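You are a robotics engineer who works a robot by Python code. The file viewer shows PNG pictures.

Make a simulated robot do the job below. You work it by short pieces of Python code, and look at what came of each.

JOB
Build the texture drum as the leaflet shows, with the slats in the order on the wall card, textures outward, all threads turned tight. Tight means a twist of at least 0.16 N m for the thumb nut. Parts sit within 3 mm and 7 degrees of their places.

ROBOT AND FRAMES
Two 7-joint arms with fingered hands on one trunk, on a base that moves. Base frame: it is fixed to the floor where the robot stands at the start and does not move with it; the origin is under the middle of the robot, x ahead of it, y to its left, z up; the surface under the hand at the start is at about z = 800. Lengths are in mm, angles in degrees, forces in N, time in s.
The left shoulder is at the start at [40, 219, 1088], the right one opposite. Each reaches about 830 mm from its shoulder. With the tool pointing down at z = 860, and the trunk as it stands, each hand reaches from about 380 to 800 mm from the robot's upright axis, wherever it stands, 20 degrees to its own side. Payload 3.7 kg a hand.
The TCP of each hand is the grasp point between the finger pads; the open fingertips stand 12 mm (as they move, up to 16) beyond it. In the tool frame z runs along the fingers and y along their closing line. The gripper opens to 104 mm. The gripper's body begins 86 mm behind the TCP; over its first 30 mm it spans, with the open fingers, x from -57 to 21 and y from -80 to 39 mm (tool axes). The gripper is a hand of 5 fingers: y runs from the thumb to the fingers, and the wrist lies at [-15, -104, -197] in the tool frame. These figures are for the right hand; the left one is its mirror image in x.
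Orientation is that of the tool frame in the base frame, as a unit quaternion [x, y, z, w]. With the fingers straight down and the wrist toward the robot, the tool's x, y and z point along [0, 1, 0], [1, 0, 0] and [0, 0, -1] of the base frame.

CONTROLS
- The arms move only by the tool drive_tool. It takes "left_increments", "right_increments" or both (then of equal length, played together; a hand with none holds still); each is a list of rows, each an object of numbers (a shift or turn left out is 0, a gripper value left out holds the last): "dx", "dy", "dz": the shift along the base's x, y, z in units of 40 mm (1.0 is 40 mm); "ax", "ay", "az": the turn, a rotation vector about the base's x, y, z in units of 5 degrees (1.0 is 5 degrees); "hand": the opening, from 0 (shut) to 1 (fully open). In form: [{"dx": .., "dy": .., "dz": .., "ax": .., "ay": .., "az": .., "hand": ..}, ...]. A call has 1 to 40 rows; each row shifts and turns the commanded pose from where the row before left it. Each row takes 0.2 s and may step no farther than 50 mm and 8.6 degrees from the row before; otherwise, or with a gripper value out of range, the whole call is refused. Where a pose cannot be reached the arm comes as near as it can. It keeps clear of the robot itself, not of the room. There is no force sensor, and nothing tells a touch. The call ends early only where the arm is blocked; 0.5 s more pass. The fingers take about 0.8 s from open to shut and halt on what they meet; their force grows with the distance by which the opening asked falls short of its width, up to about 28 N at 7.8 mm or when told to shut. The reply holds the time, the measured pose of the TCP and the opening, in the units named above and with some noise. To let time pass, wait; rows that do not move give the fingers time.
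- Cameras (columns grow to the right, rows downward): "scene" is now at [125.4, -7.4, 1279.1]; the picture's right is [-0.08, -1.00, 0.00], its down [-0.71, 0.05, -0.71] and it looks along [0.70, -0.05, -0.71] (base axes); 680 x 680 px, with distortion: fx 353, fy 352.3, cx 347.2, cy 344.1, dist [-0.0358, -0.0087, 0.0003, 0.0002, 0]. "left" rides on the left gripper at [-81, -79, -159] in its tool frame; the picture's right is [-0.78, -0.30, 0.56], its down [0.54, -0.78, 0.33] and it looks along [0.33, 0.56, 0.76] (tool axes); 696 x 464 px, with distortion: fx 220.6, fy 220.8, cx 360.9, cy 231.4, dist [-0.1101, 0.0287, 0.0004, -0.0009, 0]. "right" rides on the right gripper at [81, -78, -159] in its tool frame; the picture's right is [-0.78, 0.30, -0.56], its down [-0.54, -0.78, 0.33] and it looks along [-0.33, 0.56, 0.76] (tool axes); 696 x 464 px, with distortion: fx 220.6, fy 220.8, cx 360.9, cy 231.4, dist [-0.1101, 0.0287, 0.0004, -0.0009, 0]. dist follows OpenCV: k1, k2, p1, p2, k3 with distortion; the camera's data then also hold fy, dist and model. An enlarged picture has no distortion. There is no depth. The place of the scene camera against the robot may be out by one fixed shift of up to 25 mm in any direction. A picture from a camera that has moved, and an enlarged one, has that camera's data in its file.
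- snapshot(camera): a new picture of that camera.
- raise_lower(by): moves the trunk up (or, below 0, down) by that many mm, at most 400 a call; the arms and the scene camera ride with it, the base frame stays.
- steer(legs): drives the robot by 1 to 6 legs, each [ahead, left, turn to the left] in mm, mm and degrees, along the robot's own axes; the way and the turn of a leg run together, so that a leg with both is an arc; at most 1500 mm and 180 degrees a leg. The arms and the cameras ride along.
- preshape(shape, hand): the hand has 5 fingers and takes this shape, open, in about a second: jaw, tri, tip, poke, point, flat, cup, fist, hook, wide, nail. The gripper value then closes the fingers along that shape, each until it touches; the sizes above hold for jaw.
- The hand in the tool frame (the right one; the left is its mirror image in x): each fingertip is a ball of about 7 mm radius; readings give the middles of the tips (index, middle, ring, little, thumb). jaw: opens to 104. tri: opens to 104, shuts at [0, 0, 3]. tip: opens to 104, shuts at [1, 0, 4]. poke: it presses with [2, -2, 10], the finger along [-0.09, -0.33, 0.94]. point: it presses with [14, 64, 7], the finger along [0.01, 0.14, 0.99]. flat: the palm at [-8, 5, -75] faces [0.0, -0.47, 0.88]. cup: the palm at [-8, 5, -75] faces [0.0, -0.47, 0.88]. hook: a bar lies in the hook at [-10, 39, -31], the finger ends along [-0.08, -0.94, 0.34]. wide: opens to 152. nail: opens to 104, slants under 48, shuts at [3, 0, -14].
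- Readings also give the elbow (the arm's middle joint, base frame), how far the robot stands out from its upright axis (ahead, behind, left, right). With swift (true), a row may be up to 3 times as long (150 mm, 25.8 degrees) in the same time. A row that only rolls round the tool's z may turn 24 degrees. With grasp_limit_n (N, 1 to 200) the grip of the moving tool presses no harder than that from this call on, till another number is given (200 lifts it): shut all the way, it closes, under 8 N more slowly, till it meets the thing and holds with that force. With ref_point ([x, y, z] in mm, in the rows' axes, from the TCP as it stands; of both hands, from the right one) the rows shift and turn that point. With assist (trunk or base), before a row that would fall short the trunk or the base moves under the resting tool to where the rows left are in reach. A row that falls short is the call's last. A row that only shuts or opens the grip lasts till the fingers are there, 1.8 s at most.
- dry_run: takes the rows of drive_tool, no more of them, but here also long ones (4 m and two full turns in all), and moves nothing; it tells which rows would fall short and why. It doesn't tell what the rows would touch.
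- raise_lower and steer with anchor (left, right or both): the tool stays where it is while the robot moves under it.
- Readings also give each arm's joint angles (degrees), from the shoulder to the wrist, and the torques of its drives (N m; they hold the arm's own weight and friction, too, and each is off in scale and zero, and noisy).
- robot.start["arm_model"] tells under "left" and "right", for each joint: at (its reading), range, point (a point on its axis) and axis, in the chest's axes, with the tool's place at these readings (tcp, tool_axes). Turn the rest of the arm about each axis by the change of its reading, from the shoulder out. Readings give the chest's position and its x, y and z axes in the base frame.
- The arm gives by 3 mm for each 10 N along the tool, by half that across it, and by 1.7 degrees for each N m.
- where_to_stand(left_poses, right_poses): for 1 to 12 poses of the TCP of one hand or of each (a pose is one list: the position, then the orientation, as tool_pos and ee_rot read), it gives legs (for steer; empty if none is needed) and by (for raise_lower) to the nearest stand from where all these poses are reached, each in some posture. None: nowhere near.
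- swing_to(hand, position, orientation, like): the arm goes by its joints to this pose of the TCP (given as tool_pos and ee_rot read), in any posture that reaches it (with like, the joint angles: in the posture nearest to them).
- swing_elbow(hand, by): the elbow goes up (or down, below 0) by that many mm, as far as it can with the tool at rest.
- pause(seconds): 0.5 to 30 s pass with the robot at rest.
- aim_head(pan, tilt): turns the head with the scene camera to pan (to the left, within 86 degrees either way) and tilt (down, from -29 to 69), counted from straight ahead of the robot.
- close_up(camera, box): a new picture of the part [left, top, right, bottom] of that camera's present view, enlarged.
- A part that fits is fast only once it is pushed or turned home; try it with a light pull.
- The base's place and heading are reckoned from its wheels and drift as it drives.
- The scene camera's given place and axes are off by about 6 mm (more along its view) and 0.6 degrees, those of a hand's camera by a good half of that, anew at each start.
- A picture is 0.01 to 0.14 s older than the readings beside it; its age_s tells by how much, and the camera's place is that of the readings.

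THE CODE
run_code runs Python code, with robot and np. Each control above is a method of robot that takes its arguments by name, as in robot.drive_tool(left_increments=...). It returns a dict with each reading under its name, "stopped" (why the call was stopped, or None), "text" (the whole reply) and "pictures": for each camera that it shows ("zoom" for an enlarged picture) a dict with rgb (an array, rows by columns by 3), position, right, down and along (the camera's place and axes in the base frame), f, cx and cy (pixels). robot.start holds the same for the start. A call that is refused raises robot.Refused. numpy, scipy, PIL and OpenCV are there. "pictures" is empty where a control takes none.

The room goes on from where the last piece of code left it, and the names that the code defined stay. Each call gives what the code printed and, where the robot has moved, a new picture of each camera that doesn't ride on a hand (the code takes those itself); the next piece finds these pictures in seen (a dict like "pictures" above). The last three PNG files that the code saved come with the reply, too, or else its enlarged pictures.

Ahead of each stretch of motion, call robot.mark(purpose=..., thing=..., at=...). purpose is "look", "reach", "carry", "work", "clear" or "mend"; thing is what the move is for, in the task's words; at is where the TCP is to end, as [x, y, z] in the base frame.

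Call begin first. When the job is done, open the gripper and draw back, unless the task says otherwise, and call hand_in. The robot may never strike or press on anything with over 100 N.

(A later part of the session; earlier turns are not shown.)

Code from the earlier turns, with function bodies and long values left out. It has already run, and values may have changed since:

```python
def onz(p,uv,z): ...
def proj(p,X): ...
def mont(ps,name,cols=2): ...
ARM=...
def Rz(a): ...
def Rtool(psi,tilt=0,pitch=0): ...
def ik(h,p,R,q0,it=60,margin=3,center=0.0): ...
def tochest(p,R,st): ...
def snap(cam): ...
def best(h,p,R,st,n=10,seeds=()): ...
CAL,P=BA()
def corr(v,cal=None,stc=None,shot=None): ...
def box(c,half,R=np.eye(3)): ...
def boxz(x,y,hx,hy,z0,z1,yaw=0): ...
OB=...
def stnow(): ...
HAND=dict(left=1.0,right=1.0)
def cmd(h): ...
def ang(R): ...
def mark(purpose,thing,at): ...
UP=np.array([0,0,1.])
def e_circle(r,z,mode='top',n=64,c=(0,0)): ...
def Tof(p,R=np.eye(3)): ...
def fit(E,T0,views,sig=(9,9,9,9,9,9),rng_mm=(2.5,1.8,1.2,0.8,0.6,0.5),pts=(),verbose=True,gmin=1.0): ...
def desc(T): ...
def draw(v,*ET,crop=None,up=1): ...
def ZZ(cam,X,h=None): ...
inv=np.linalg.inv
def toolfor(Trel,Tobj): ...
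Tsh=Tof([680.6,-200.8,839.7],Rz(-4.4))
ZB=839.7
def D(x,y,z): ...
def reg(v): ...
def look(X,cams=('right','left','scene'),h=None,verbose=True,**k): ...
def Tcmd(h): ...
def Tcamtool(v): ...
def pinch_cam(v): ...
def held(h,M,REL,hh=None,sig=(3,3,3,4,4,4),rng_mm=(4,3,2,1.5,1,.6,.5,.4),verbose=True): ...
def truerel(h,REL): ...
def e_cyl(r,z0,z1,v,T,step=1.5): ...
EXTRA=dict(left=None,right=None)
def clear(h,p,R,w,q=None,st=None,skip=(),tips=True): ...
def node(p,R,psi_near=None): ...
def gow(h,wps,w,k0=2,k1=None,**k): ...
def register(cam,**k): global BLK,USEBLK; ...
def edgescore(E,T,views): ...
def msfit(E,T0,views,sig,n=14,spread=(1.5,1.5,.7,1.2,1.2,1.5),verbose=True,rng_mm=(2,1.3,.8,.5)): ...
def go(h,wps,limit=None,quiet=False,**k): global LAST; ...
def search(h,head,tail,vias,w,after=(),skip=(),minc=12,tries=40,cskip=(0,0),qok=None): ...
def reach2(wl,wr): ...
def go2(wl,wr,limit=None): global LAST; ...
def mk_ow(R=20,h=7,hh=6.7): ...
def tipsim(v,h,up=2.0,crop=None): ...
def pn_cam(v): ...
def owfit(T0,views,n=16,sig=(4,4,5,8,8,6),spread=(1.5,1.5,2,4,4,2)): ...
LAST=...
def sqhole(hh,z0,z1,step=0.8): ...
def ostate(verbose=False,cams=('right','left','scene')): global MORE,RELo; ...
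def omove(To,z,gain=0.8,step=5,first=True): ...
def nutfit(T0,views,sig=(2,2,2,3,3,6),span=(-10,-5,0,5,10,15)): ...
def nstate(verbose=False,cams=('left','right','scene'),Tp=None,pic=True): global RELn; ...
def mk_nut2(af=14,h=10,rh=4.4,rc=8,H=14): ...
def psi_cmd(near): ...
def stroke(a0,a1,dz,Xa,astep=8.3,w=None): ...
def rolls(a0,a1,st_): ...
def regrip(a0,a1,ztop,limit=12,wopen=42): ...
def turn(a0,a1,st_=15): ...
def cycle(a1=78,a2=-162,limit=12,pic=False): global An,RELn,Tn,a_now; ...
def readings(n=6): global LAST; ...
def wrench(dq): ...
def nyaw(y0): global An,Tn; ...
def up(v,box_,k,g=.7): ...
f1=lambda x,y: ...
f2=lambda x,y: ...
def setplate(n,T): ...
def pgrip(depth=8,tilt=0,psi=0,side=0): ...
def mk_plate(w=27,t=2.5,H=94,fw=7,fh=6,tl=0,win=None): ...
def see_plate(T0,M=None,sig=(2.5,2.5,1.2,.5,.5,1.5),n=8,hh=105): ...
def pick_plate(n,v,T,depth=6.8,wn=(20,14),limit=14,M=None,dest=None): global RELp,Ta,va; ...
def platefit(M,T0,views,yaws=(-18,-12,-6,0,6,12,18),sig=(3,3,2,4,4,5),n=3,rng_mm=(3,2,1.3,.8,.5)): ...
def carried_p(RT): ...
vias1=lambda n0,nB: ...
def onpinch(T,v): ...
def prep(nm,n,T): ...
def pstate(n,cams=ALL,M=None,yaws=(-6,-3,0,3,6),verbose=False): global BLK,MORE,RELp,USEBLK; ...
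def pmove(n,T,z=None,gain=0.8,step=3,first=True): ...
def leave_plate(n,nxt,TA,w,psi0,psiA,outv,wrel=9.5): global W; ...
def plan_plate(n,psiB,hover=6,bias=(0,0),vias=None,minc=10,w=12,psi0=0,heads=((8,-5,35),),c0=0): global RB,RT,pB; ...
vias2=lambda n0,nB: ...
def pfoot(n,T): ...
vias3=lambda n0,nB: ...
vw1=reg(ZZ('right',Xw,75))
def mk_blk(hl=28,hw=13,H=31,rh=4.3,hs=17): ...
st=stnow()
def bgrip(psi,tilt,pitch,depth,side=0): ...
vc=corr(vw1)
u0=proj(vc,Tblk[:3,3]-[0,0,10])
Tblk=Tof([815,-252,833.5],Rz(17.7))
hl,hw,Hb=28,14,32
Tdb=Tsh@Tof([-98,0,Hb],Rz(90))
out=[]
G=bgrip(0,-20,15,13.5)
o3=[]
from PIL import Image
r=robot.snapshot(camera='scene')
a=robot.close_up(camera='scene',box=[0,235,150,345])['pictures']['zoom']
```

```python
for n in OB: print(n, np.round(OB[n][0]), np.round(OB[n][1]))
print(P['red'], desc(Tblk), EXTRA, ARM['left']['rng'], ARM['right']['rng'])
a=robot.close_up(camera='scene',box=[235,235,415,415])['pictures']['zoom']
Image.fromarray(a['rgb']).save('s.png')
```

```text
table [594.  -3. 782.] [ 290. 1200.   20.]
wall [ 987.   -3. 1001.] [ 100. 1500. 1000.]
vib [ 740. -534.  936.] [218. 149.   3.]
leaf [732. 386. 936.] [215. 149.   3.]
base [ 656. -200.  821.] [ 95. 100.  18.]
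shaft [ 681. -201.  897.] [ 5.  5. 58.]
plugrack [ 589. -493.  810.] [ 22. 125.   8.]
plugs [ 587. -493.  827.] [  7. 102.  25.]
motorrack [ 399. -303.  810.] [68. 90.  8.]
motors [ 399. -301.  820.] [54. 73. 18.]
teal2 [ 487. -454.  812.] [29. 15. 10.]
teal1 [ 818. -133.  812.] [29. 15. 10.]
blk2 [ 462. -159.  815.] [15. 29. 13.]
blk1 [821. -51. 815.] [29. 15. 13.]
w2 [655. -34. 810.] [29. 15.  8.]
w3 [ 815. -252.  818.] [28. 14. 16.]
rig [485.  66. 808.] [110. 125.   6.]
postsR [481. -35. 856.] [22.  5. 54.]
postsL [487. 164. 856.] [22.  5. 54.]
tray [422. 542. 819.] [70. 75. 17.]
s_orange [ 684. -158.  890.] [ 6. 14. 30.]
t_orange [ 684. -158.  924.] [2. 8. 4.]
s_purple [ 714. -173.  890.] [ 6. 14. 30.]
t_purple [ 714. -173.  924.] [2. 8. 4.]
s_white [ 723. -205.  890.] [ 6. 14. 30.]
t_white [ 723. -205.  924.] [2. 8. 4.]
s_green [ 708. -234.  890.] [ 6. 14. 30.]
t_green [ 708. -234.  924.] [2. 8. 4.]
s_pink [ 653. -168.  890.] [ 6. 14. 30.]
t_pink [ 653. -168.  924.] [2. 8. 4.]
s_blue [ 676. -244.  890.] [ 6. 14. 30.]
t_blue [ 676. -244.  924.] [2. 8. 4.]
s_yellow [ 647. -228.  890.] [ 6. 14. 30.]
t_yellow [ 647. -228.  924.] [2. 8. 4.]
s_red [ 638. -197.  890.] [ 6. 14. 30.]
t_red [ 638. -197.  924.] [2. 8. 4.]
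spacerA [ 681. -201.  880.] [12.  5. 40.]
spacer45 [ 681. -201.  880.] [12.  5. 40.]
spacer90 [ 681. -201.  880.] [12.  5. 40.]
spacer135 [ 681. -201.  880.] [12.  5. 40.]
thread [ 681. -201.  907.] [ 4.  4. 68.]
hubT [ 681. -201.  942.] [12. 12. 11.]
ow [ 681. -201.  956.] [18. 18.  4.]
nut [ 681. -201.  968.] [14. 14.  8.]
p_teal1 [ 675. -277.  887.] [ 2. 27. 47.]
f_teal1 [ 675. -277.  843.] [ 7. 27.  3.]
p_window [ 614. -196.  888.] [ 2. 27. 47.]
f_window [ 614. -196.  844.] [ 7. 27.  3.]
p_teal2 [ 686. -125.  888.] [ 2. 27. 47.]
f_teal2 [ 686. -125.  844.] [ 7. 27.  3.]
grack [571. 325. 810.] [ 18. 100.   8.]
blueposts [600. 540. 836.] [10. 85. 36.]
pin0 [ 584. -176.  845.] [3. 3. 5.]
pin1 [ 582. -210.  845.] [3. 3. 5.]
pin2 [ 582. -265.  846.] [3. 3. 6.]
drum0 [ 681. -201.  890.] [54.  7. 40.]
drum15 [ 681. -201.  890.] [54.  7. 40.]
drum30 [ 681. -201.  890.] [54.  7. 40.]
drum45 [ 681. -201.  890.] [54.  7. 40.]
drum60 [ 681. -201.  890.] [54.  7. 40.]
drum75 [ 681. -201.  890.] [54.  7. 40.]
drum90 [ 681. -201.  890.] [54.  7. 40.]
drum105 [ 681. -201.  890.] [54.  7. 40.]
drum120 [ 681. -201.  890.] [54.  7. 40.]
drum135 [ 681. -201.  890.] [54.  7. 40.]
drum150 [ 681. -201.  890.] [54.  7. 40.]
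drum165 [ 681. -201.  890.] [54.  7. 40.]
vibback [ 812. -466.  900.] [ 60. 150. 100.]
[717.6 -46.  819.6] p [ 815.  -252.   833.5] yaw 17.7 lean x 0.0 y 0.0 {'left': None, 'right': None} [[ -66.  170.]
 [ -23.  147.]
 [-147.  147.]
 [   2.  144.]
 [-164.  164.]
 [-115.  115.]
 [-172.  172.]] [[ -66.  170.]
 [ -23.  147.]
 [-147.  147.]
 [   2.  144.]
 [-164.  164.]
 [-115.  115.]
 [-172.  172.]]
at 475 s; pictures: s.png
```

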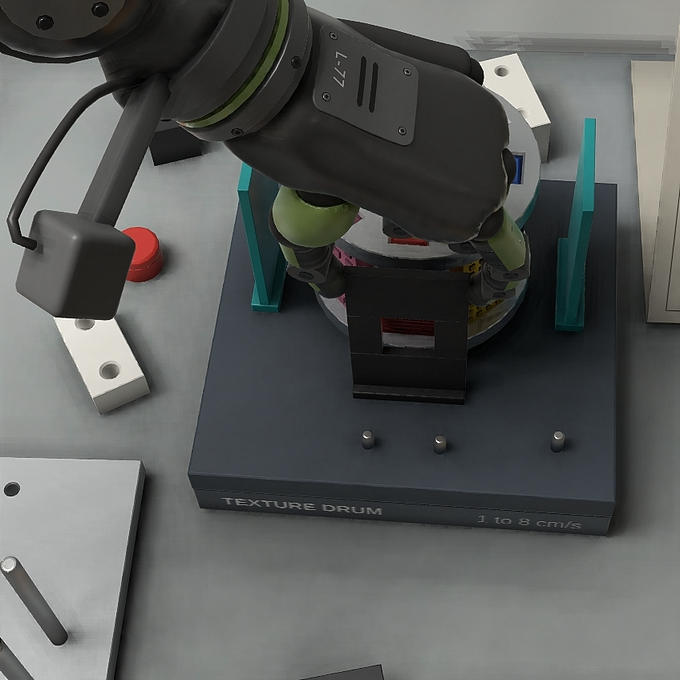

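```python
print(cmd('left'),HAND, LAST['left_width'], LAST['left_shape'])
PB=np.array([717.6,-46.0,801.2])
def btngrip(X,psi,tilt,pitch=0,h=12):
    R=Rtool(psi,tilt,pitch); return Tof(np.array(X)+[0,0,h]-R@[0,0,3.8],R)
st=stnow(); q0=np.array(LAST['left_joint angles'])
for psi in (-80,-95,-110):
  for tilt in (4,10,16):
    TA=btngrip(PB,psi,tilt); TB=btngrip(D(-93,-72,0),psi,tilt)
    out=[]
    for T in (TA,TB):
        pc,Rc=tochest(T[:3,3],T[:3,:3],st); q,e,el=ik('left',pc,Rc,q0,60,center=0.1)
        out.append((clear('left',T[:3,3],T[:3,:3],38,q,st,skip=('table','base','pin2'))[0],q.round(),round(e,1)))
    print(psi,tilt,out)
v=ZZ('scene',PB+[0,0,10],25); Image.fromarray(v['rgb']).save('s.png')
```

```text
(array([ 612.3, -199.7,  927.6]), array([[ 1. , -0.1,  0.2],
       [-0.1, -1. , -0. ],
       [ 0.2,  0. , -1. ]])) {'left': 0.0, 'right': 0.4519230769230769} 48.2 tip
-80 4 [((21.4, 'w2', 1), array([ 63.,  37., -87.,  69., 108., -45., -66.]), np.float64(0.0)), ((11.5, 'p_teal1', 34), array([  72.,   21., -102.,   99.,   61.,  -38.,    6.]), np.float64(0.0))]
-80 10 [((21.1, 'w2', 9), array([ 64.,  40., -90.,  75., 103., -38., -63.]), np.float64(0.0)), ((17.2, 'p_teal1', 34), array([  70.,   22., -102.,  103.,   49.,  -41.,   13.]), np.float64(0.0))]
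-80 16 [((19.1, 'w2', 9), array([ 65.,  42., -94.,  81.,  97., -30., -59.]), np.float64(0.0)), ((19.3, 'pin1', 1), array([  67.,   22., -101.,  106.,   38.,  -46.,   17.]), np.float64(0.0))]
-95 4 [((27.8, 'w2', 1), array([ 63.,  32., -83.,  59., 113., -59., -85.]), np.float64(0.0)), ((17.7, 'p_window', 9), array([  71.,   20., -100.,   94.,   83.,  -39.,  -26.]), np.float64(0.0))]
-95 10 [((27.7, 'w2', 1), array([ 62.,  36., -84.,  67., 111., -51., -85.]), np.float64(0.0)), ((19.0, 'pin1', 1), array([  72.,   21., -103.,   98.,   71.,  -36.,  -17.]), np.float64(0.0))]
-95 16 [((26.3, 'w2', 9), array([ 61.,  40., -85.,  73., 109., -44., -86.]), np.float64(0.0)), ((19.0, 'pin1', 1), array([  71.,   22., -104.,  102.,   56.,  -35.,   -8.]), np.float64(0.0))]
-110 4 [((31.1, 'f_teal2', 28), array([  64.,   26.,  -82.,   48.,  114.,  -71., -102.]), np.float64(0.0)), ((11.1, 'p_window', 9), array([ 69.,  18., -96.,  87.,  97., -48., -52.]), np.float64(0.0))]
-110 10 [((32.0, 'f_teal2', 28), array([  62.,   31.,  -81.,   56.,  114.,  -65., -103.]), np.float64(0.0)), ((12.4, 'p_window', 9), array([ 70.,  20., -98.,  92.,  90., -42., -49.]), np.float64(0.0))]
-110 16 [((33.0, 'f_teal2', 28), array([  60.,   35.,  -80.,   63.,  113.,  -58., -105.]), np.float64(0.0)), ((13.9, 'p_window', 9), array([  70.,   22., -100.,   97.,   81.,  -36.,  -44.]), np.float64(0.0))]
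at 475 s; pictures: s.png
```

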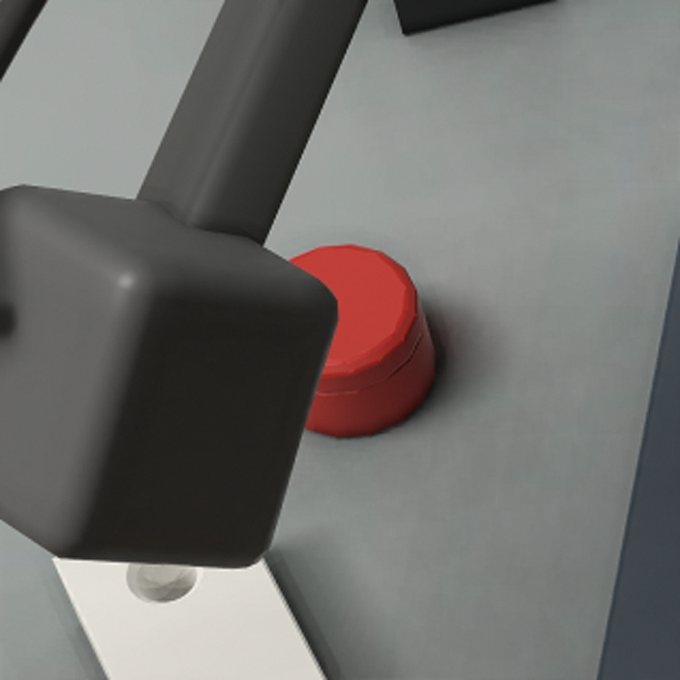

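```python
TA=btngrip(PB,-95,10,0,12)
c=cmd('left')[0]; n0=node(c+[-1.5,0,2.5],cmd('left')[1],-94); nA=node(TA[:3,3],TA[:3,:3],-95)
vias=[[]]+[[np.array([x,y,z,-95,10,0])] for x in (640,680) for y in (-110,-80) for z in (985,1000)]
W=search('left',[n0,n0+[0,0,30,0,0,0],n0+[0,10,65,0,0,0]],[nA+[0,0,110,0,0,0],nA+[0,0,26,0,0,0]],vias,50,after=[dict(p=TA[:3,3]),dict(p=TA[:3,3]+[0,0,110])],cskip=(1,0),minc=10,skip=('table',))
for wp in W: print(wp['p'].round(), clear('left',wp['p'],wp['R'],64)[:2])
Image.fromarray(v['rgb'][::4,::4]).save('s.png')
```

```text
path 9 rows via [[680, -110, 985, -95, 10, 0]] clear (17.2, 'p_teal2', 0, 4) tried 1 q [ 71.  38. -96.  70. 120. -47. -85.]
[ 611. -197.  967.] [(23.9, 'p_window', 1), (34.6, 'drum150', 1)]
[ 622. -178.  990.] [(40.0, 'nut', 0), (43.2, 'ow', 0)]
[ 646. -149.  990.] [(19.2, 'nut', 0), (27.1, 'ow', 0)]
[ 669. -121.  983.] [(17.8, 'nut', 0), (22.1, 'ow', 0)]
[689. -94. 969.] [(24.4, 'p_teal2', 0), (30.9, 'drum90', 0)]
[704. -69. 946.] [(10.9, 'p_teal2', 0), (35.6, 'drum75', 0)]
[714. -51. 916.] [(25.2, 'p_teal2', 2), (50.8, 'drum75', 2)]
[717. -46. 880.] [(30.3, 'p_teal2', 2), (35.0, 'base', 0)]
[717. -46. 843.] [(11.5, 'base', 0), (26.7, 'f_teal2', 2)]
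at 475 s; pictures: scene, s.png
```

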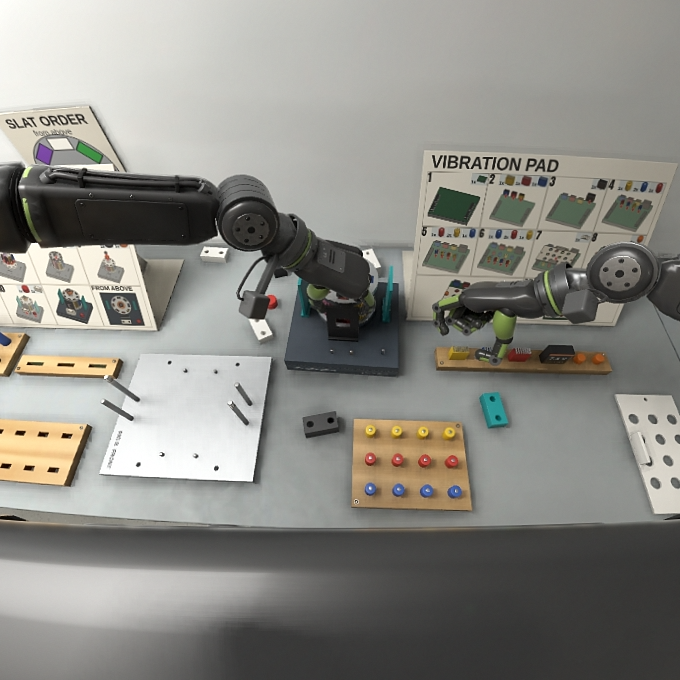

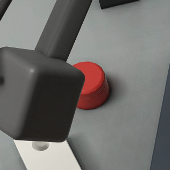

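```python
W=search('left',[n0,n0+[0,0,30,0,0,0],n0+[0,10,68,0,0,0]],[nA+[0,0,115,0,0,0],nA+[0,0,26,0,0,0]],[[np.array([680,-105,995,-95,10,0])]],50,after=[dict(p=TA[:3,3]),dict(p=TA[:3,3]+[0,0,110])],cskip=(1,0),minc=10,skip=('table',))
mark('clear','window plate',c+[0,0,40])
go('left',[dict(w=64,n=1),dict(p=c+[-1.5,0,2.5],n=1),dict(p=c+[-1.5,0,16],n=1)],limit=200,quiet=True)
mark('reach','red button',TA[:3,3])
gow('left',W,40,k0=1,k1=6)
vl=ZZ('left',PB+[0,0,10]); vs=ZZ('scene',D(-67,0,40),60); vr=ZZ('right',D(-67,0,40),120)
mont([vl,vs,vr,snap('left')],'s.png')
```

```text
path 10 rows via [[680, -105, 995, -95, 10, 0]] clear (18.5, 'base', 0, 8) tried 1 q [ 71.  38. -96.  70. 119. -47. -85.]
left at [718.8 -46.6 841.8] psi,tilt,pitch [-94.6   9.9  -0.3] off cmd [ 1.8 -0.7 -1.1] [-0.3  0.1  0.4] w 39.9 tips [-0.5, 27.3, 3.7] [0.5, -28.5, 3.0] q [70.6, 38.7, -95.0, 70.8, 118.8, -47.5, -84.5] z 1236.3
at 479 s; pictures: scene, s.png
```

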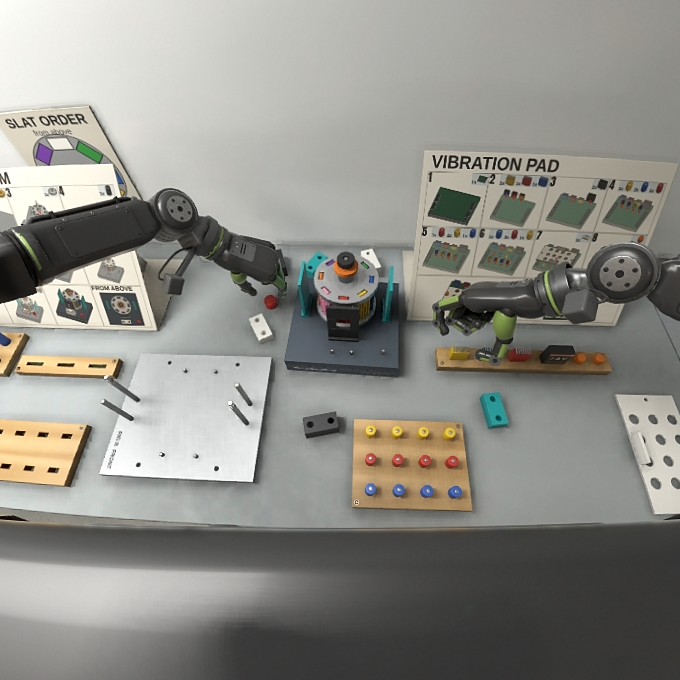

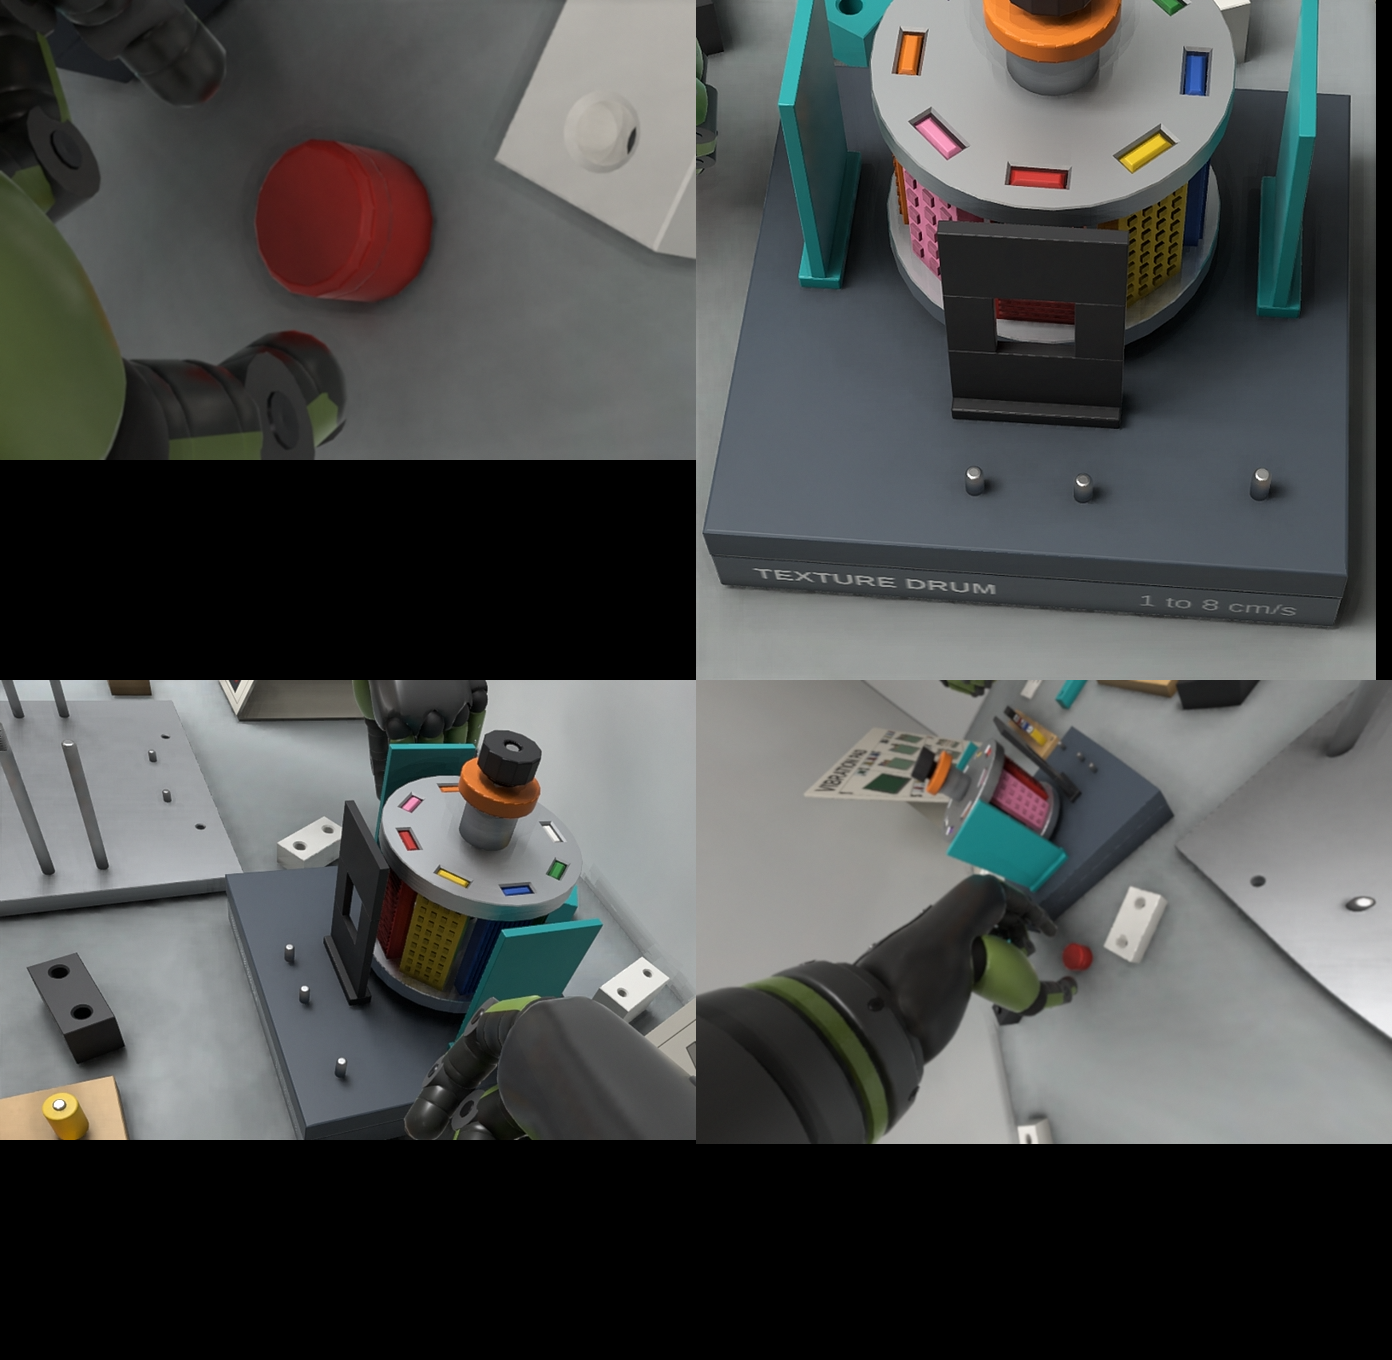

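```python
VL,VS=look(PB+[0,0,10],cams=('left','scene'),h=None)
VL=reg(ZZ('left',PB+[0,0,10],30)); VS=reg(ZZ('scene',PB+[0,0,10],20))
def mk_btn(r=12,rt=10.3,H=18): return e_circle(r,0,'near',48)+e_circle(rt,H,'top',48)
def btnfit(T,views,r=12,rt=10.3,H=18,**k):
    M=mk_btn(r,rt,H); 
    return fit(M+e_cyl(r,1,11,views[0],T),T,views,**k)
res=[]
for r_ in (11.5,12,12.5,13):
  for rt in (9.5,10,10.5,11,11.5):
    for H in (17,18,19,20):
        T=btnfit(Tof(PB),[VL,VS],r_,rt,H,sig=(4,4,2,.01,.01,.01),verbose=False,rng_mm=(3,2,1.2,.7,.5))
        M=np.array(mk_btn(r_,rt,H)); res.append((edgescore(M,T,[corr(VL),corr(VS)]),r_,rt,H,T))
res.sort(key=lambda r:-r[0])
for r_ in res[:6]: print(r_[:4],desc(r_[4]))
b=res[0]; M=mk_btn(*b[1:4])
mont([draw(VL,(M,b[4])),draw(VS,(M,b[4]))],'s.png')
print('pinch',pinch_cam(VL), cmd('left')[0]+cmd('left')[1]@[0,0,3.8])
```

```text
reg left 7 shift at target [ 0.9  1.9 -0.7] rot [-0.  -0.1 -0. ]
reg scene 5 shift at target [-0.1 -0.1 -0.3] rot [-0.1  0.2  0. ]
(np.float64(104.83322785983141), 13, 11.5, 18) p [720.  -45.9 799.5] yaw 0.0 lean x -0.0 y -0.0
(np.float64(102.4230329073689), 12.5, 11.5, 19) p [719.8 -45.9 798.7] yaw 0.0 lean x -0.0 y 0.0
(np.float64(100.64985275814317), 13, 11.5, 17) p [719.9 -45.9 800.4] yaw -0.0 lean x -0.0 y -0.0
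(np.float64(99.95817745882933), 12, 11.5, 20) p [719.7 -45.8 797.9] yaw -0.0 lean x -0.0 y 0.0
(np.float64(98.73570001895666), 13, 11.5, 19) p [720.1 -45.9 798.6] yaw 0.0 lean x -0.0 y -0.0
(np.float64(97.83682479515902), 12.5, 11.5, 20) p [720.  -45.8 797.7] yaw -0.0 lean x -0.0 y -0.0
pinch [719.1 -44.7 836.6] [717.6 -46.  839.2]
at 479 s; pictures: s.png
```

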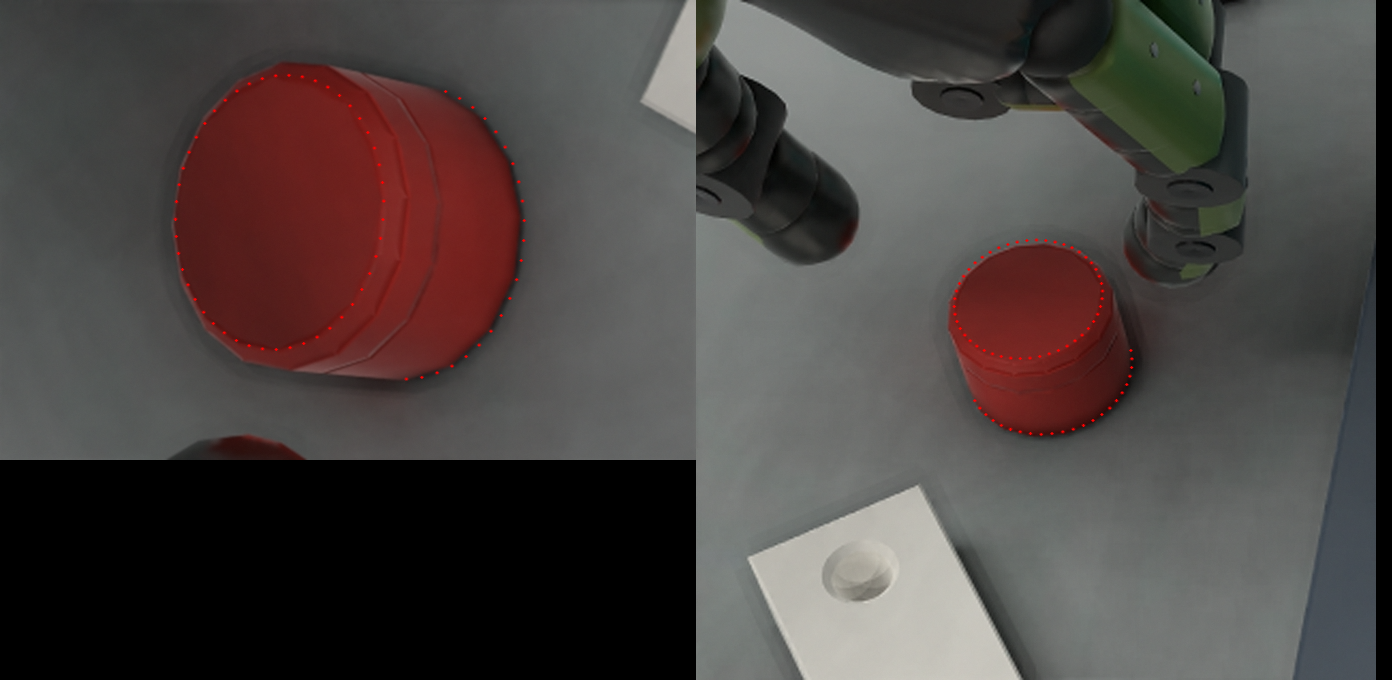

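```python
def mk_btn(r=13,ch=1.5,H=18,zs=12): return e_circle(r-0.2,0,'near',48)+e_circle(r-0.2-ch,H,'top',48)+e_circle(r-0.2,H-ch,'near',48)+e_circle(r-0.2,zs,'near',48)
res=[]
for r_ in (12.5,13,13.5):
  for ch in (1,1.5):
    for H in (17,18,19,20):
      for zs in (11,12,13,14):
        M=mk_btn(r_,ch,H,zs); T0=Tof([719.8,-45.9,818.5-H])
        T=fit(M,T0,[VL,VS],sig=(3,3,2,.01,.01,.01),verbose=False,rng_mm=(1.5,1,.6,.4))
        res.append((edgescore(np.array(M),T,[corr(VL),corr(VS)]),r_,ch,H,zs,T))
res.sort(key=lambda r:-r[0])
for r_ in res[:8]: print(r_[:5],desc(r_[5]))
b=res[0]; M_bt=mk_btn(*b[1:5]); Tbt=b[5]
mont([draw(VL,(M_bt,Tbt)),draw(VS,(M_bt,Tbt))],'s.png')
```

```text
(np.float64(163.83616607081234), 13, 1.5, 19, 13) p [720.1 -45.9 798.5] yaw 0.0 lean x -0.0 y 0.0
(np.float64(163.21336687103624), 13, 1.5, 18, 12) p [720.1 -45.9 799.3] yaw -0.0 lean x 0.0 y 0.0
(np.float64(160.8950726831896), 13, 1.5, 20, 14) p [720.1 -45.9 797.5] yaw 0.0 lean x -0.0 y 0.0
(np.float64(160.55763666057493), 13, 1.5, 18, 11) p [720.  -45.9 799.5] yaw 0.0 lean x -0.0 y 0.0
(np.float64(159.78970163439698), 13, 1.5, 17, 11) p [720.1 -45.9 800.1] yaw 0.0 lean x 0.0 y -0.0
(np.float64(159.35357833359276), 13, 1, 18, 12) p [720.  -46.  799.1] yaw -0.0 lean x -0.0 y -0.0
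(np.float64(158.12648900002455), 13, 1.5, 17, 14) p [720.  -45.8 800.4] yaw 0.0 lean x 0.0 y -0.0
(np.float64(157.86577912820775), 13, 1, 17, 11) p [720.1 -46.  800. ] yaw 0.0 lean x -0.0 y -0.0
at 479 s; pictures: s.png
```

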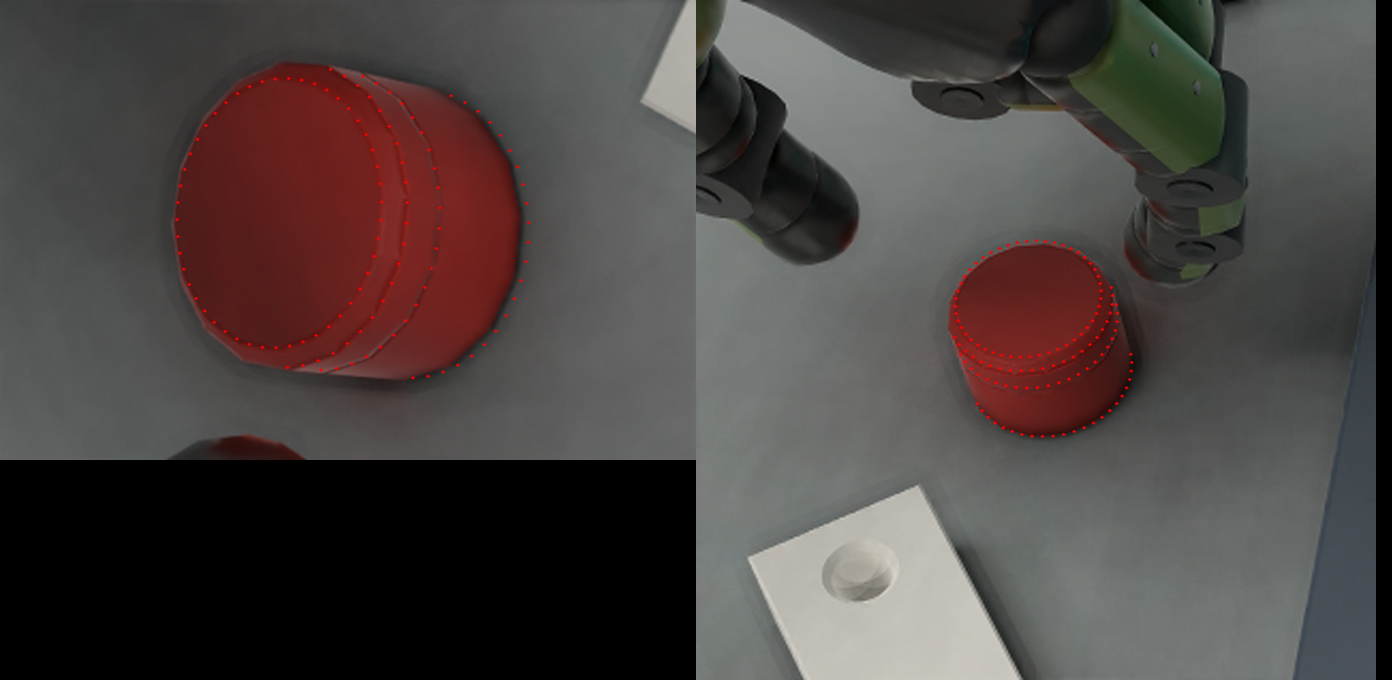

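```python
M_bt=mk_btn(13,1.5,18,12); Tbt=Tof([720.1,-45.9,799.4])
pc=pinch_cam(VL); d=Tbt[:3,3]+[0,0,11.8]-pc; print(d)
c=cmd('left')[0]
mark('reach','red button',c+d)
go('left',[dict(p=c+d*[1,1,0.55],n=1),dict(p=c+d,n=2)])
register('left'); VL=reg(ZZ('left',Tbt[:3,3]+[0,0,10],40)); VS=reg(ZZ('scene',PB+[0,0,10],20))
T=fit(M_bt,Tbt,[VL],sig=(2,2,1,.01,.01,.01),rng_mm=(1.5,1,.6,.4))
print('pinch',pinch_cam(VL), pinch_cam(VL)-T[:3,3])
mont([draw(VL,(M_bt,T)),draw(VS,(M_bt,Tbt))],'s.png')
```

```text
[  1.   -1.2 -25.4]
left at [720.1 -46.6 816.1] psi,tilt,pitch [-94.6   9.9  -0.2] off cmd [ 2.1  0.5 -1.5] [-0.2  0.1  0.4] w 39.9 tips [-0.5, 27.3, 3.7] [0.5, -28.5, 3.0] q [67.2, 36.4, -93.7, 66.3, 119.1, -47.1, -87.9] z 1236.3
reg left 7 shift at target [0.4 2.9 0.2] rot [ 0.6  0.1 -0.3]
fit p [720.7 -45.8 799.9] yaw -0.0 lean x -0.0 y 0.0 sd [0.4 0.4 0.7 0.  0.  0. ] [(62, 0.15)]
pinch [721.8 -43.2 813.1] [ 1.1  2.5 13.2]
at 480 s; pictures: scene, s.png
```

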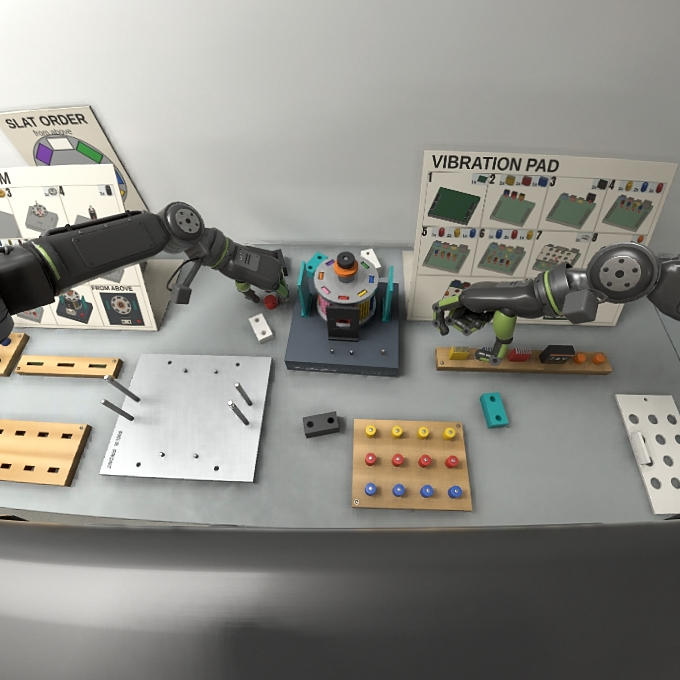

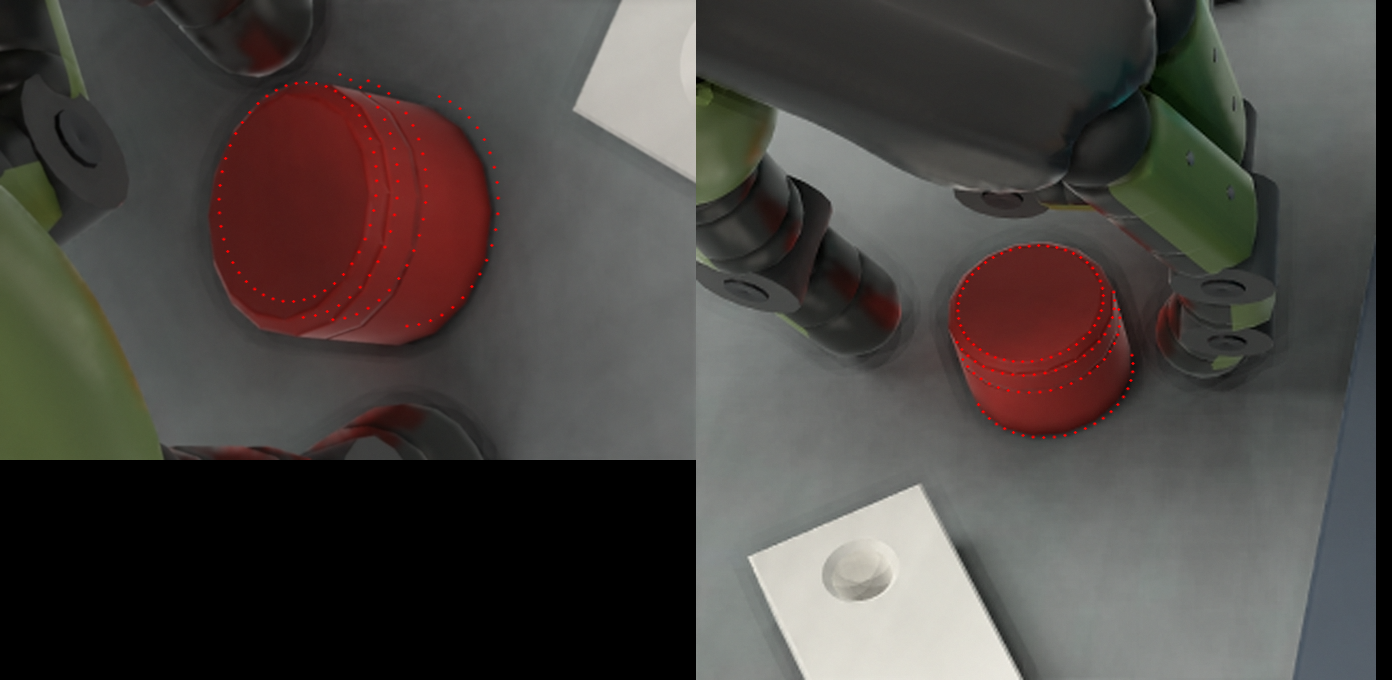

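```python
T=msfit(M_bt,Tbt,[VL],sig=(3,3,1.2,.01,.01,.01),spread=(2,2,.7,0,0,0),rng_mm=(2.5,1.5,1,.6,.4))
print('pinch',pinch_cam(VL), pinch_cam(VL)-T[:3,3])
mont([draw(VL,(M_bt,T))],'s.png',1)
```

```text
msfit p [721.4 -44.1 801.5] yaw 0.0 lean x -0.0 y 0.0 81.1
pinch [721.8 -43.2 813.1] [ 0.4  0.9 11.7]
at 480 s; pictures: s.png
```

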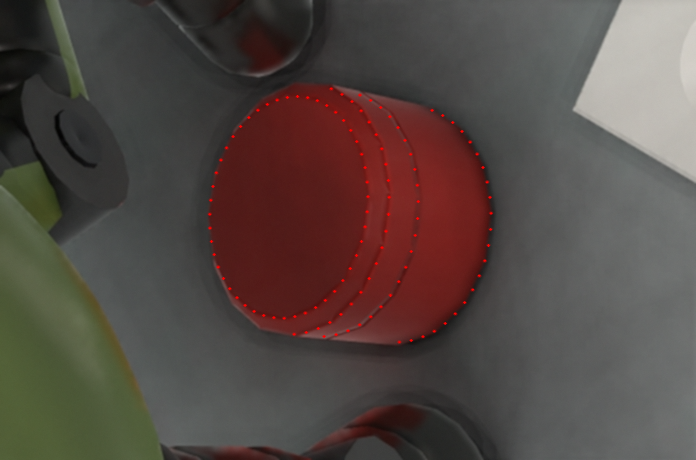

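```python
go('left',[dict(w=0,n=1)],limit=12)
v,T,RELb=held('left',M_bt,inv(Tcamtool(VL))@T,30,sig=(2,2,2,3,3,.01),rng_mm=(2.5,1.5,1,.6,.4))
print('pinch rel',pinch_cam(v)-T[:3,3])
VS=reg(ZZ('scene',PB+[0,0,10],20))
mont([draw(v,(M_bt,T)),draw(VS,(M_bt,Tbt))],'s.png')
```

```text
left at [720.  -46.4 816. ] psi,tilt,pitch [-94.6   9.9  -0.2] off cmd [ 2.   0.7 -1.6] [-0.2  0.1  0.4] w 19.6 tips [-0.1, 15.3, 4.8] [0.7, -19.2, 3.2] q [67.2, 36.5, -93.7, 66.4, 119.0, -47.1, -87.9] z 1236.3
fit p [720.2 -45.2 800.2] yaw 0.3 lean x -1.1 y -0.1 sd [0.4 0.4 0.5 0.5 0.4 0. ] [(89, 0.06)]
pinch rel [ 0.5 -1.6 11.1]
at 482 s; pictures: scene, s.png
```

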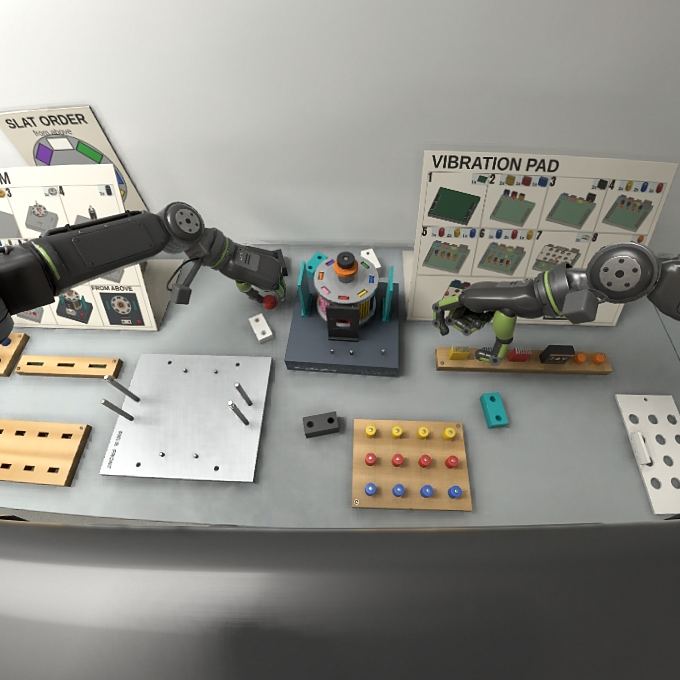

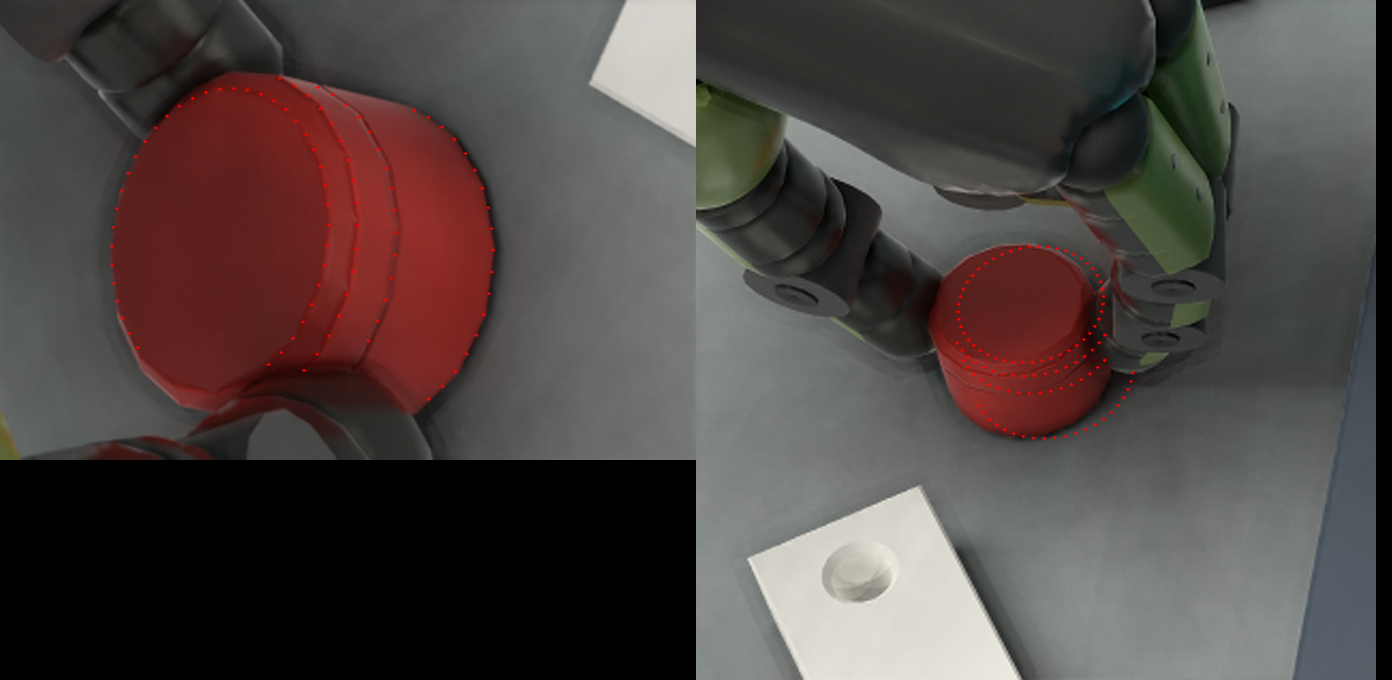

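```python
RT=truerel('left',RELb); print(desc(RT))
Tdbt=Tof(D(-93,-72,0))
# keep the same heading; level the button
Tnow=Tcmd('left')@RT; print(desc(Tnow))
yw=np.degrees(np.arctan2(Tnow[1,0],Tnow[0,0]))
Tdbt=Tof(D(-93,-72,0),Rz(yw))
pB,RB=toolfor(RT,Tdbt); print(pB,ang(RB))
EXTRA['left']=np.array([(*(RT@[x,y,6,1])[:3],7) for x,y in ((6,0),(-6,0),(0,6),(0,-6))])
c=cmd('left')[0]; n0=node(c,cmd('left')[1],-95); nB=node(pB,RB,-95)
vias=[[np.array([x1,y1,z,-95,t,0]),np.array([x2,y2,z,-95,t,0])] for x1,y1 in ((640,-60),(600,-70),(580,-90),(660,-80)) for x2,y2 in ((560,-200),(545,-220),(575,-230),(590,-240)) for z in (890,920,960,1000) for t in (10,)]
W=search('left',[n0,n0+[0,0,45,0,0,0],n0+[-5,0,75,0,0,0]],[nB+[-5,0,45,0,0,0],nB+[0,0,18,0,0,0]],vias,22,after=[dict(p=pB)],cskip=(1,1),minc=14,skip=('table',))
for wp in W: print(wp['p'].round(), clear('left',wp['p'],wp['R'],22)[:2])
pr,Rr=cmd('right'); WR=[dict(p=pr+[-45,-55,0],n=5)]
print(reach2(W,WR))
Image.fromarray(v['rgb'][::4,::4]).save('s.png')
```

```text
p [-2.2 -1.6 14.6] yaw -4.8 lean x 8.9 y 0.4
p [718.5 -45.6 802.8] yaw -0.2 lean x -1.1 y -0.3
[ 582.1 -266.9  854.5] [-95.    8.9  -0.4]
path 11 rows via [[600, -70, 920, -95, 10, 0], [575, -230, 920, -95, 10, 0]] clear (16.4, 'p_window', 31, 5) tried 1 q [  78.   20. -108.   99.   76.  -33.  -16.]
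[718. -47. 854.] [(31.1, 'w2', 52), (33.1, 'base', 0)]
[708. -48. 887.] [(33.6, 'p_teal2', 28), (50.9, 'base', 0)]
[676. -55. 901.] [(24.7, 'p_teal2', 28), (49.3, 'drum90', 28)]
[642. -63. 910.] [(19.8, 'p_teal2', 28), (47.9, 'drum120', 28)]
[613. -84. 916.] [(25.7, 'p_teal2', 31), (42.0, 'drum120', 31)]
[ 596. -116.  919.] [(19.3, 'p_window', 28), (32.9, 'drum150', 31)]
[ 587. -151.  920.] [(16.4, 'p_window', 31), (27.7, 'drum165', 31)]
[ 582. -187.  919.] [(16.5, 'p_window', 31), (30.4, 'drum15', 31)]
[ 578. -223.  917.] [(18.4, 'p_window', 51), (34.9, 'drum15', 24)]
[ 577. -256.  905.] [(23.6, 'p_window', 9), (33.6, 'p_teal1', 34)]
[ 582. -267.  872.] [(5.4, 'pin2', 54), (17.5, 'base', 51)]
every row is in reach
left fingertips at the last pose, as now bent (base frame): [[578.0, -288.0, 867.0], [580.0, -269.0, 924.0], [595.0, -267.0, 934.0], [605.0, -268.0, 942.0], [581.0, -254.0, 868.0]]
right fingertips at the last pose, as now bent (base frame): [[521.0, -413.0, 933.0], [515.0, -454.0, 959.0], [526.0, -469.0, 960.0], [535.0, -480.0, 961.0], [479.0, -459.0, 933.0]]
at 482 s; pictures: scene, s.png
```

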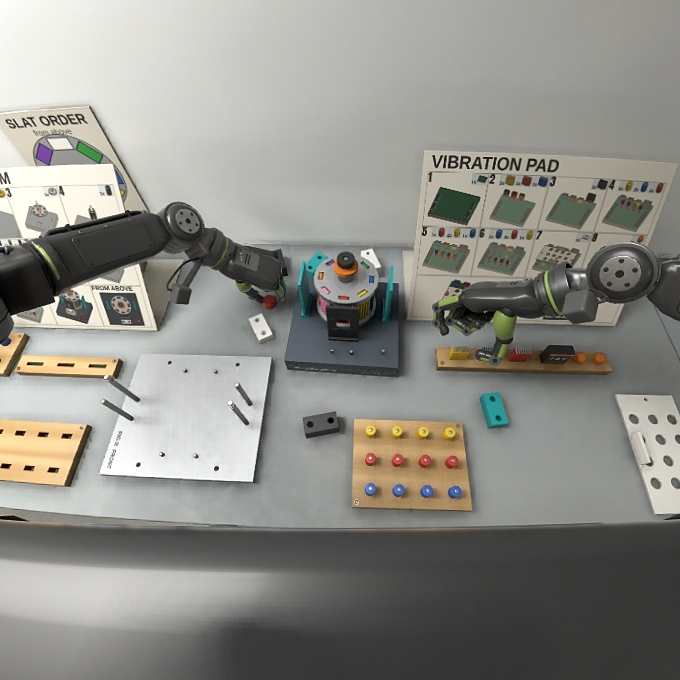

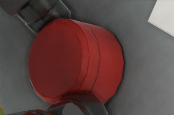

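```python
vias=[[np.array([x1,y1,z,-95,10,0]),np.array([x2,y2,z,-95,10,0])] for x1,y1 in ((600,-55),(580,-70),(570,-90)) for x2,y2 in ((560,-220),(565,-240),(550,-220)) for z in (900,920,940)]
W=search('left',[n0,n0+[0,0,45,0,0,0],n0+[-5,3,80,0,0,0]],[nB+[-5,0,45,0,0,0],nB+[0,0,19,0,0,0]],vias,22,after=[dict(p=pB)],cskip=(1,1),minc=22,skip=('table',))
if W:
    mark('carry','red button',pB)
    go2([dict(p=c+[0,0,8],n=1)]+W,WR,limit=12)
    X=D(-93,-72,14)
    VL,VR,VS=look(X,cams=('left','right','scene'))
    VL=reg(ZZ('left',X,36)); VR=reg(ZZ('right',X,30)); VS=reg(ZZ('scene',X,24))
    T0=Tcamtool(VL)@RELb
    pin=e_circle(3,12,'top',16)+e_circle(3,0,'near',16)
    mont([draw(q,(M_bt,T0),(pin,Tdbt)) for q in (VL,VR,VS)],'s.png')
```

```text
path 12 rows via [[580, -70, 920, -95, 10, 0], [560, -220, 920, -95, 10, 0]] clear (22.7, 'p_teal2', 28, 2) tried 1 q [  78.   21. -107.   99.   76.  -33.  -16.]
left at [ 581.3 -266.8  871. ] psi,tilt,pitch [-94.7   8.6  -0.4] off cmd [-0.8  0.1 -2.5] [-0.1  0.3  0.3] w 19.2 tips [-1.4, 15.0, 4.3] [-0.8, -19.8, 3.5] q [77.8, 21.3, -107.0, 99.8, 75.1, -32.8, -15.4] z 1235.8
right at [ 500.7 -426.9  918.6] psi,tilt,pitch [48. 25. -0.] off cmd [ 0.7 -0.4 -1.4] [ 0. -0. -0.] w 47.7 tips [1.8, 31.3, -14.5] [1.7, -31.1, -13.6] q [58.2, 81.3, -85.3, 119.3, 112.2, -38.9, -23.4] z 1235.8
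reg left 5 shift at target [ 2.8 -0.1 -2.3] rot [-0.3 -0.1 -0.1]
reg right 6 shift at target [ 0.   0.9 -0.4] rot [-0.1 -0.   0.1]
reg scene 5 shift at target [-0.8  0.2  0.2] rot [-0.2  0.   0.1]
at 486 s; pictures: scene, s.png
```

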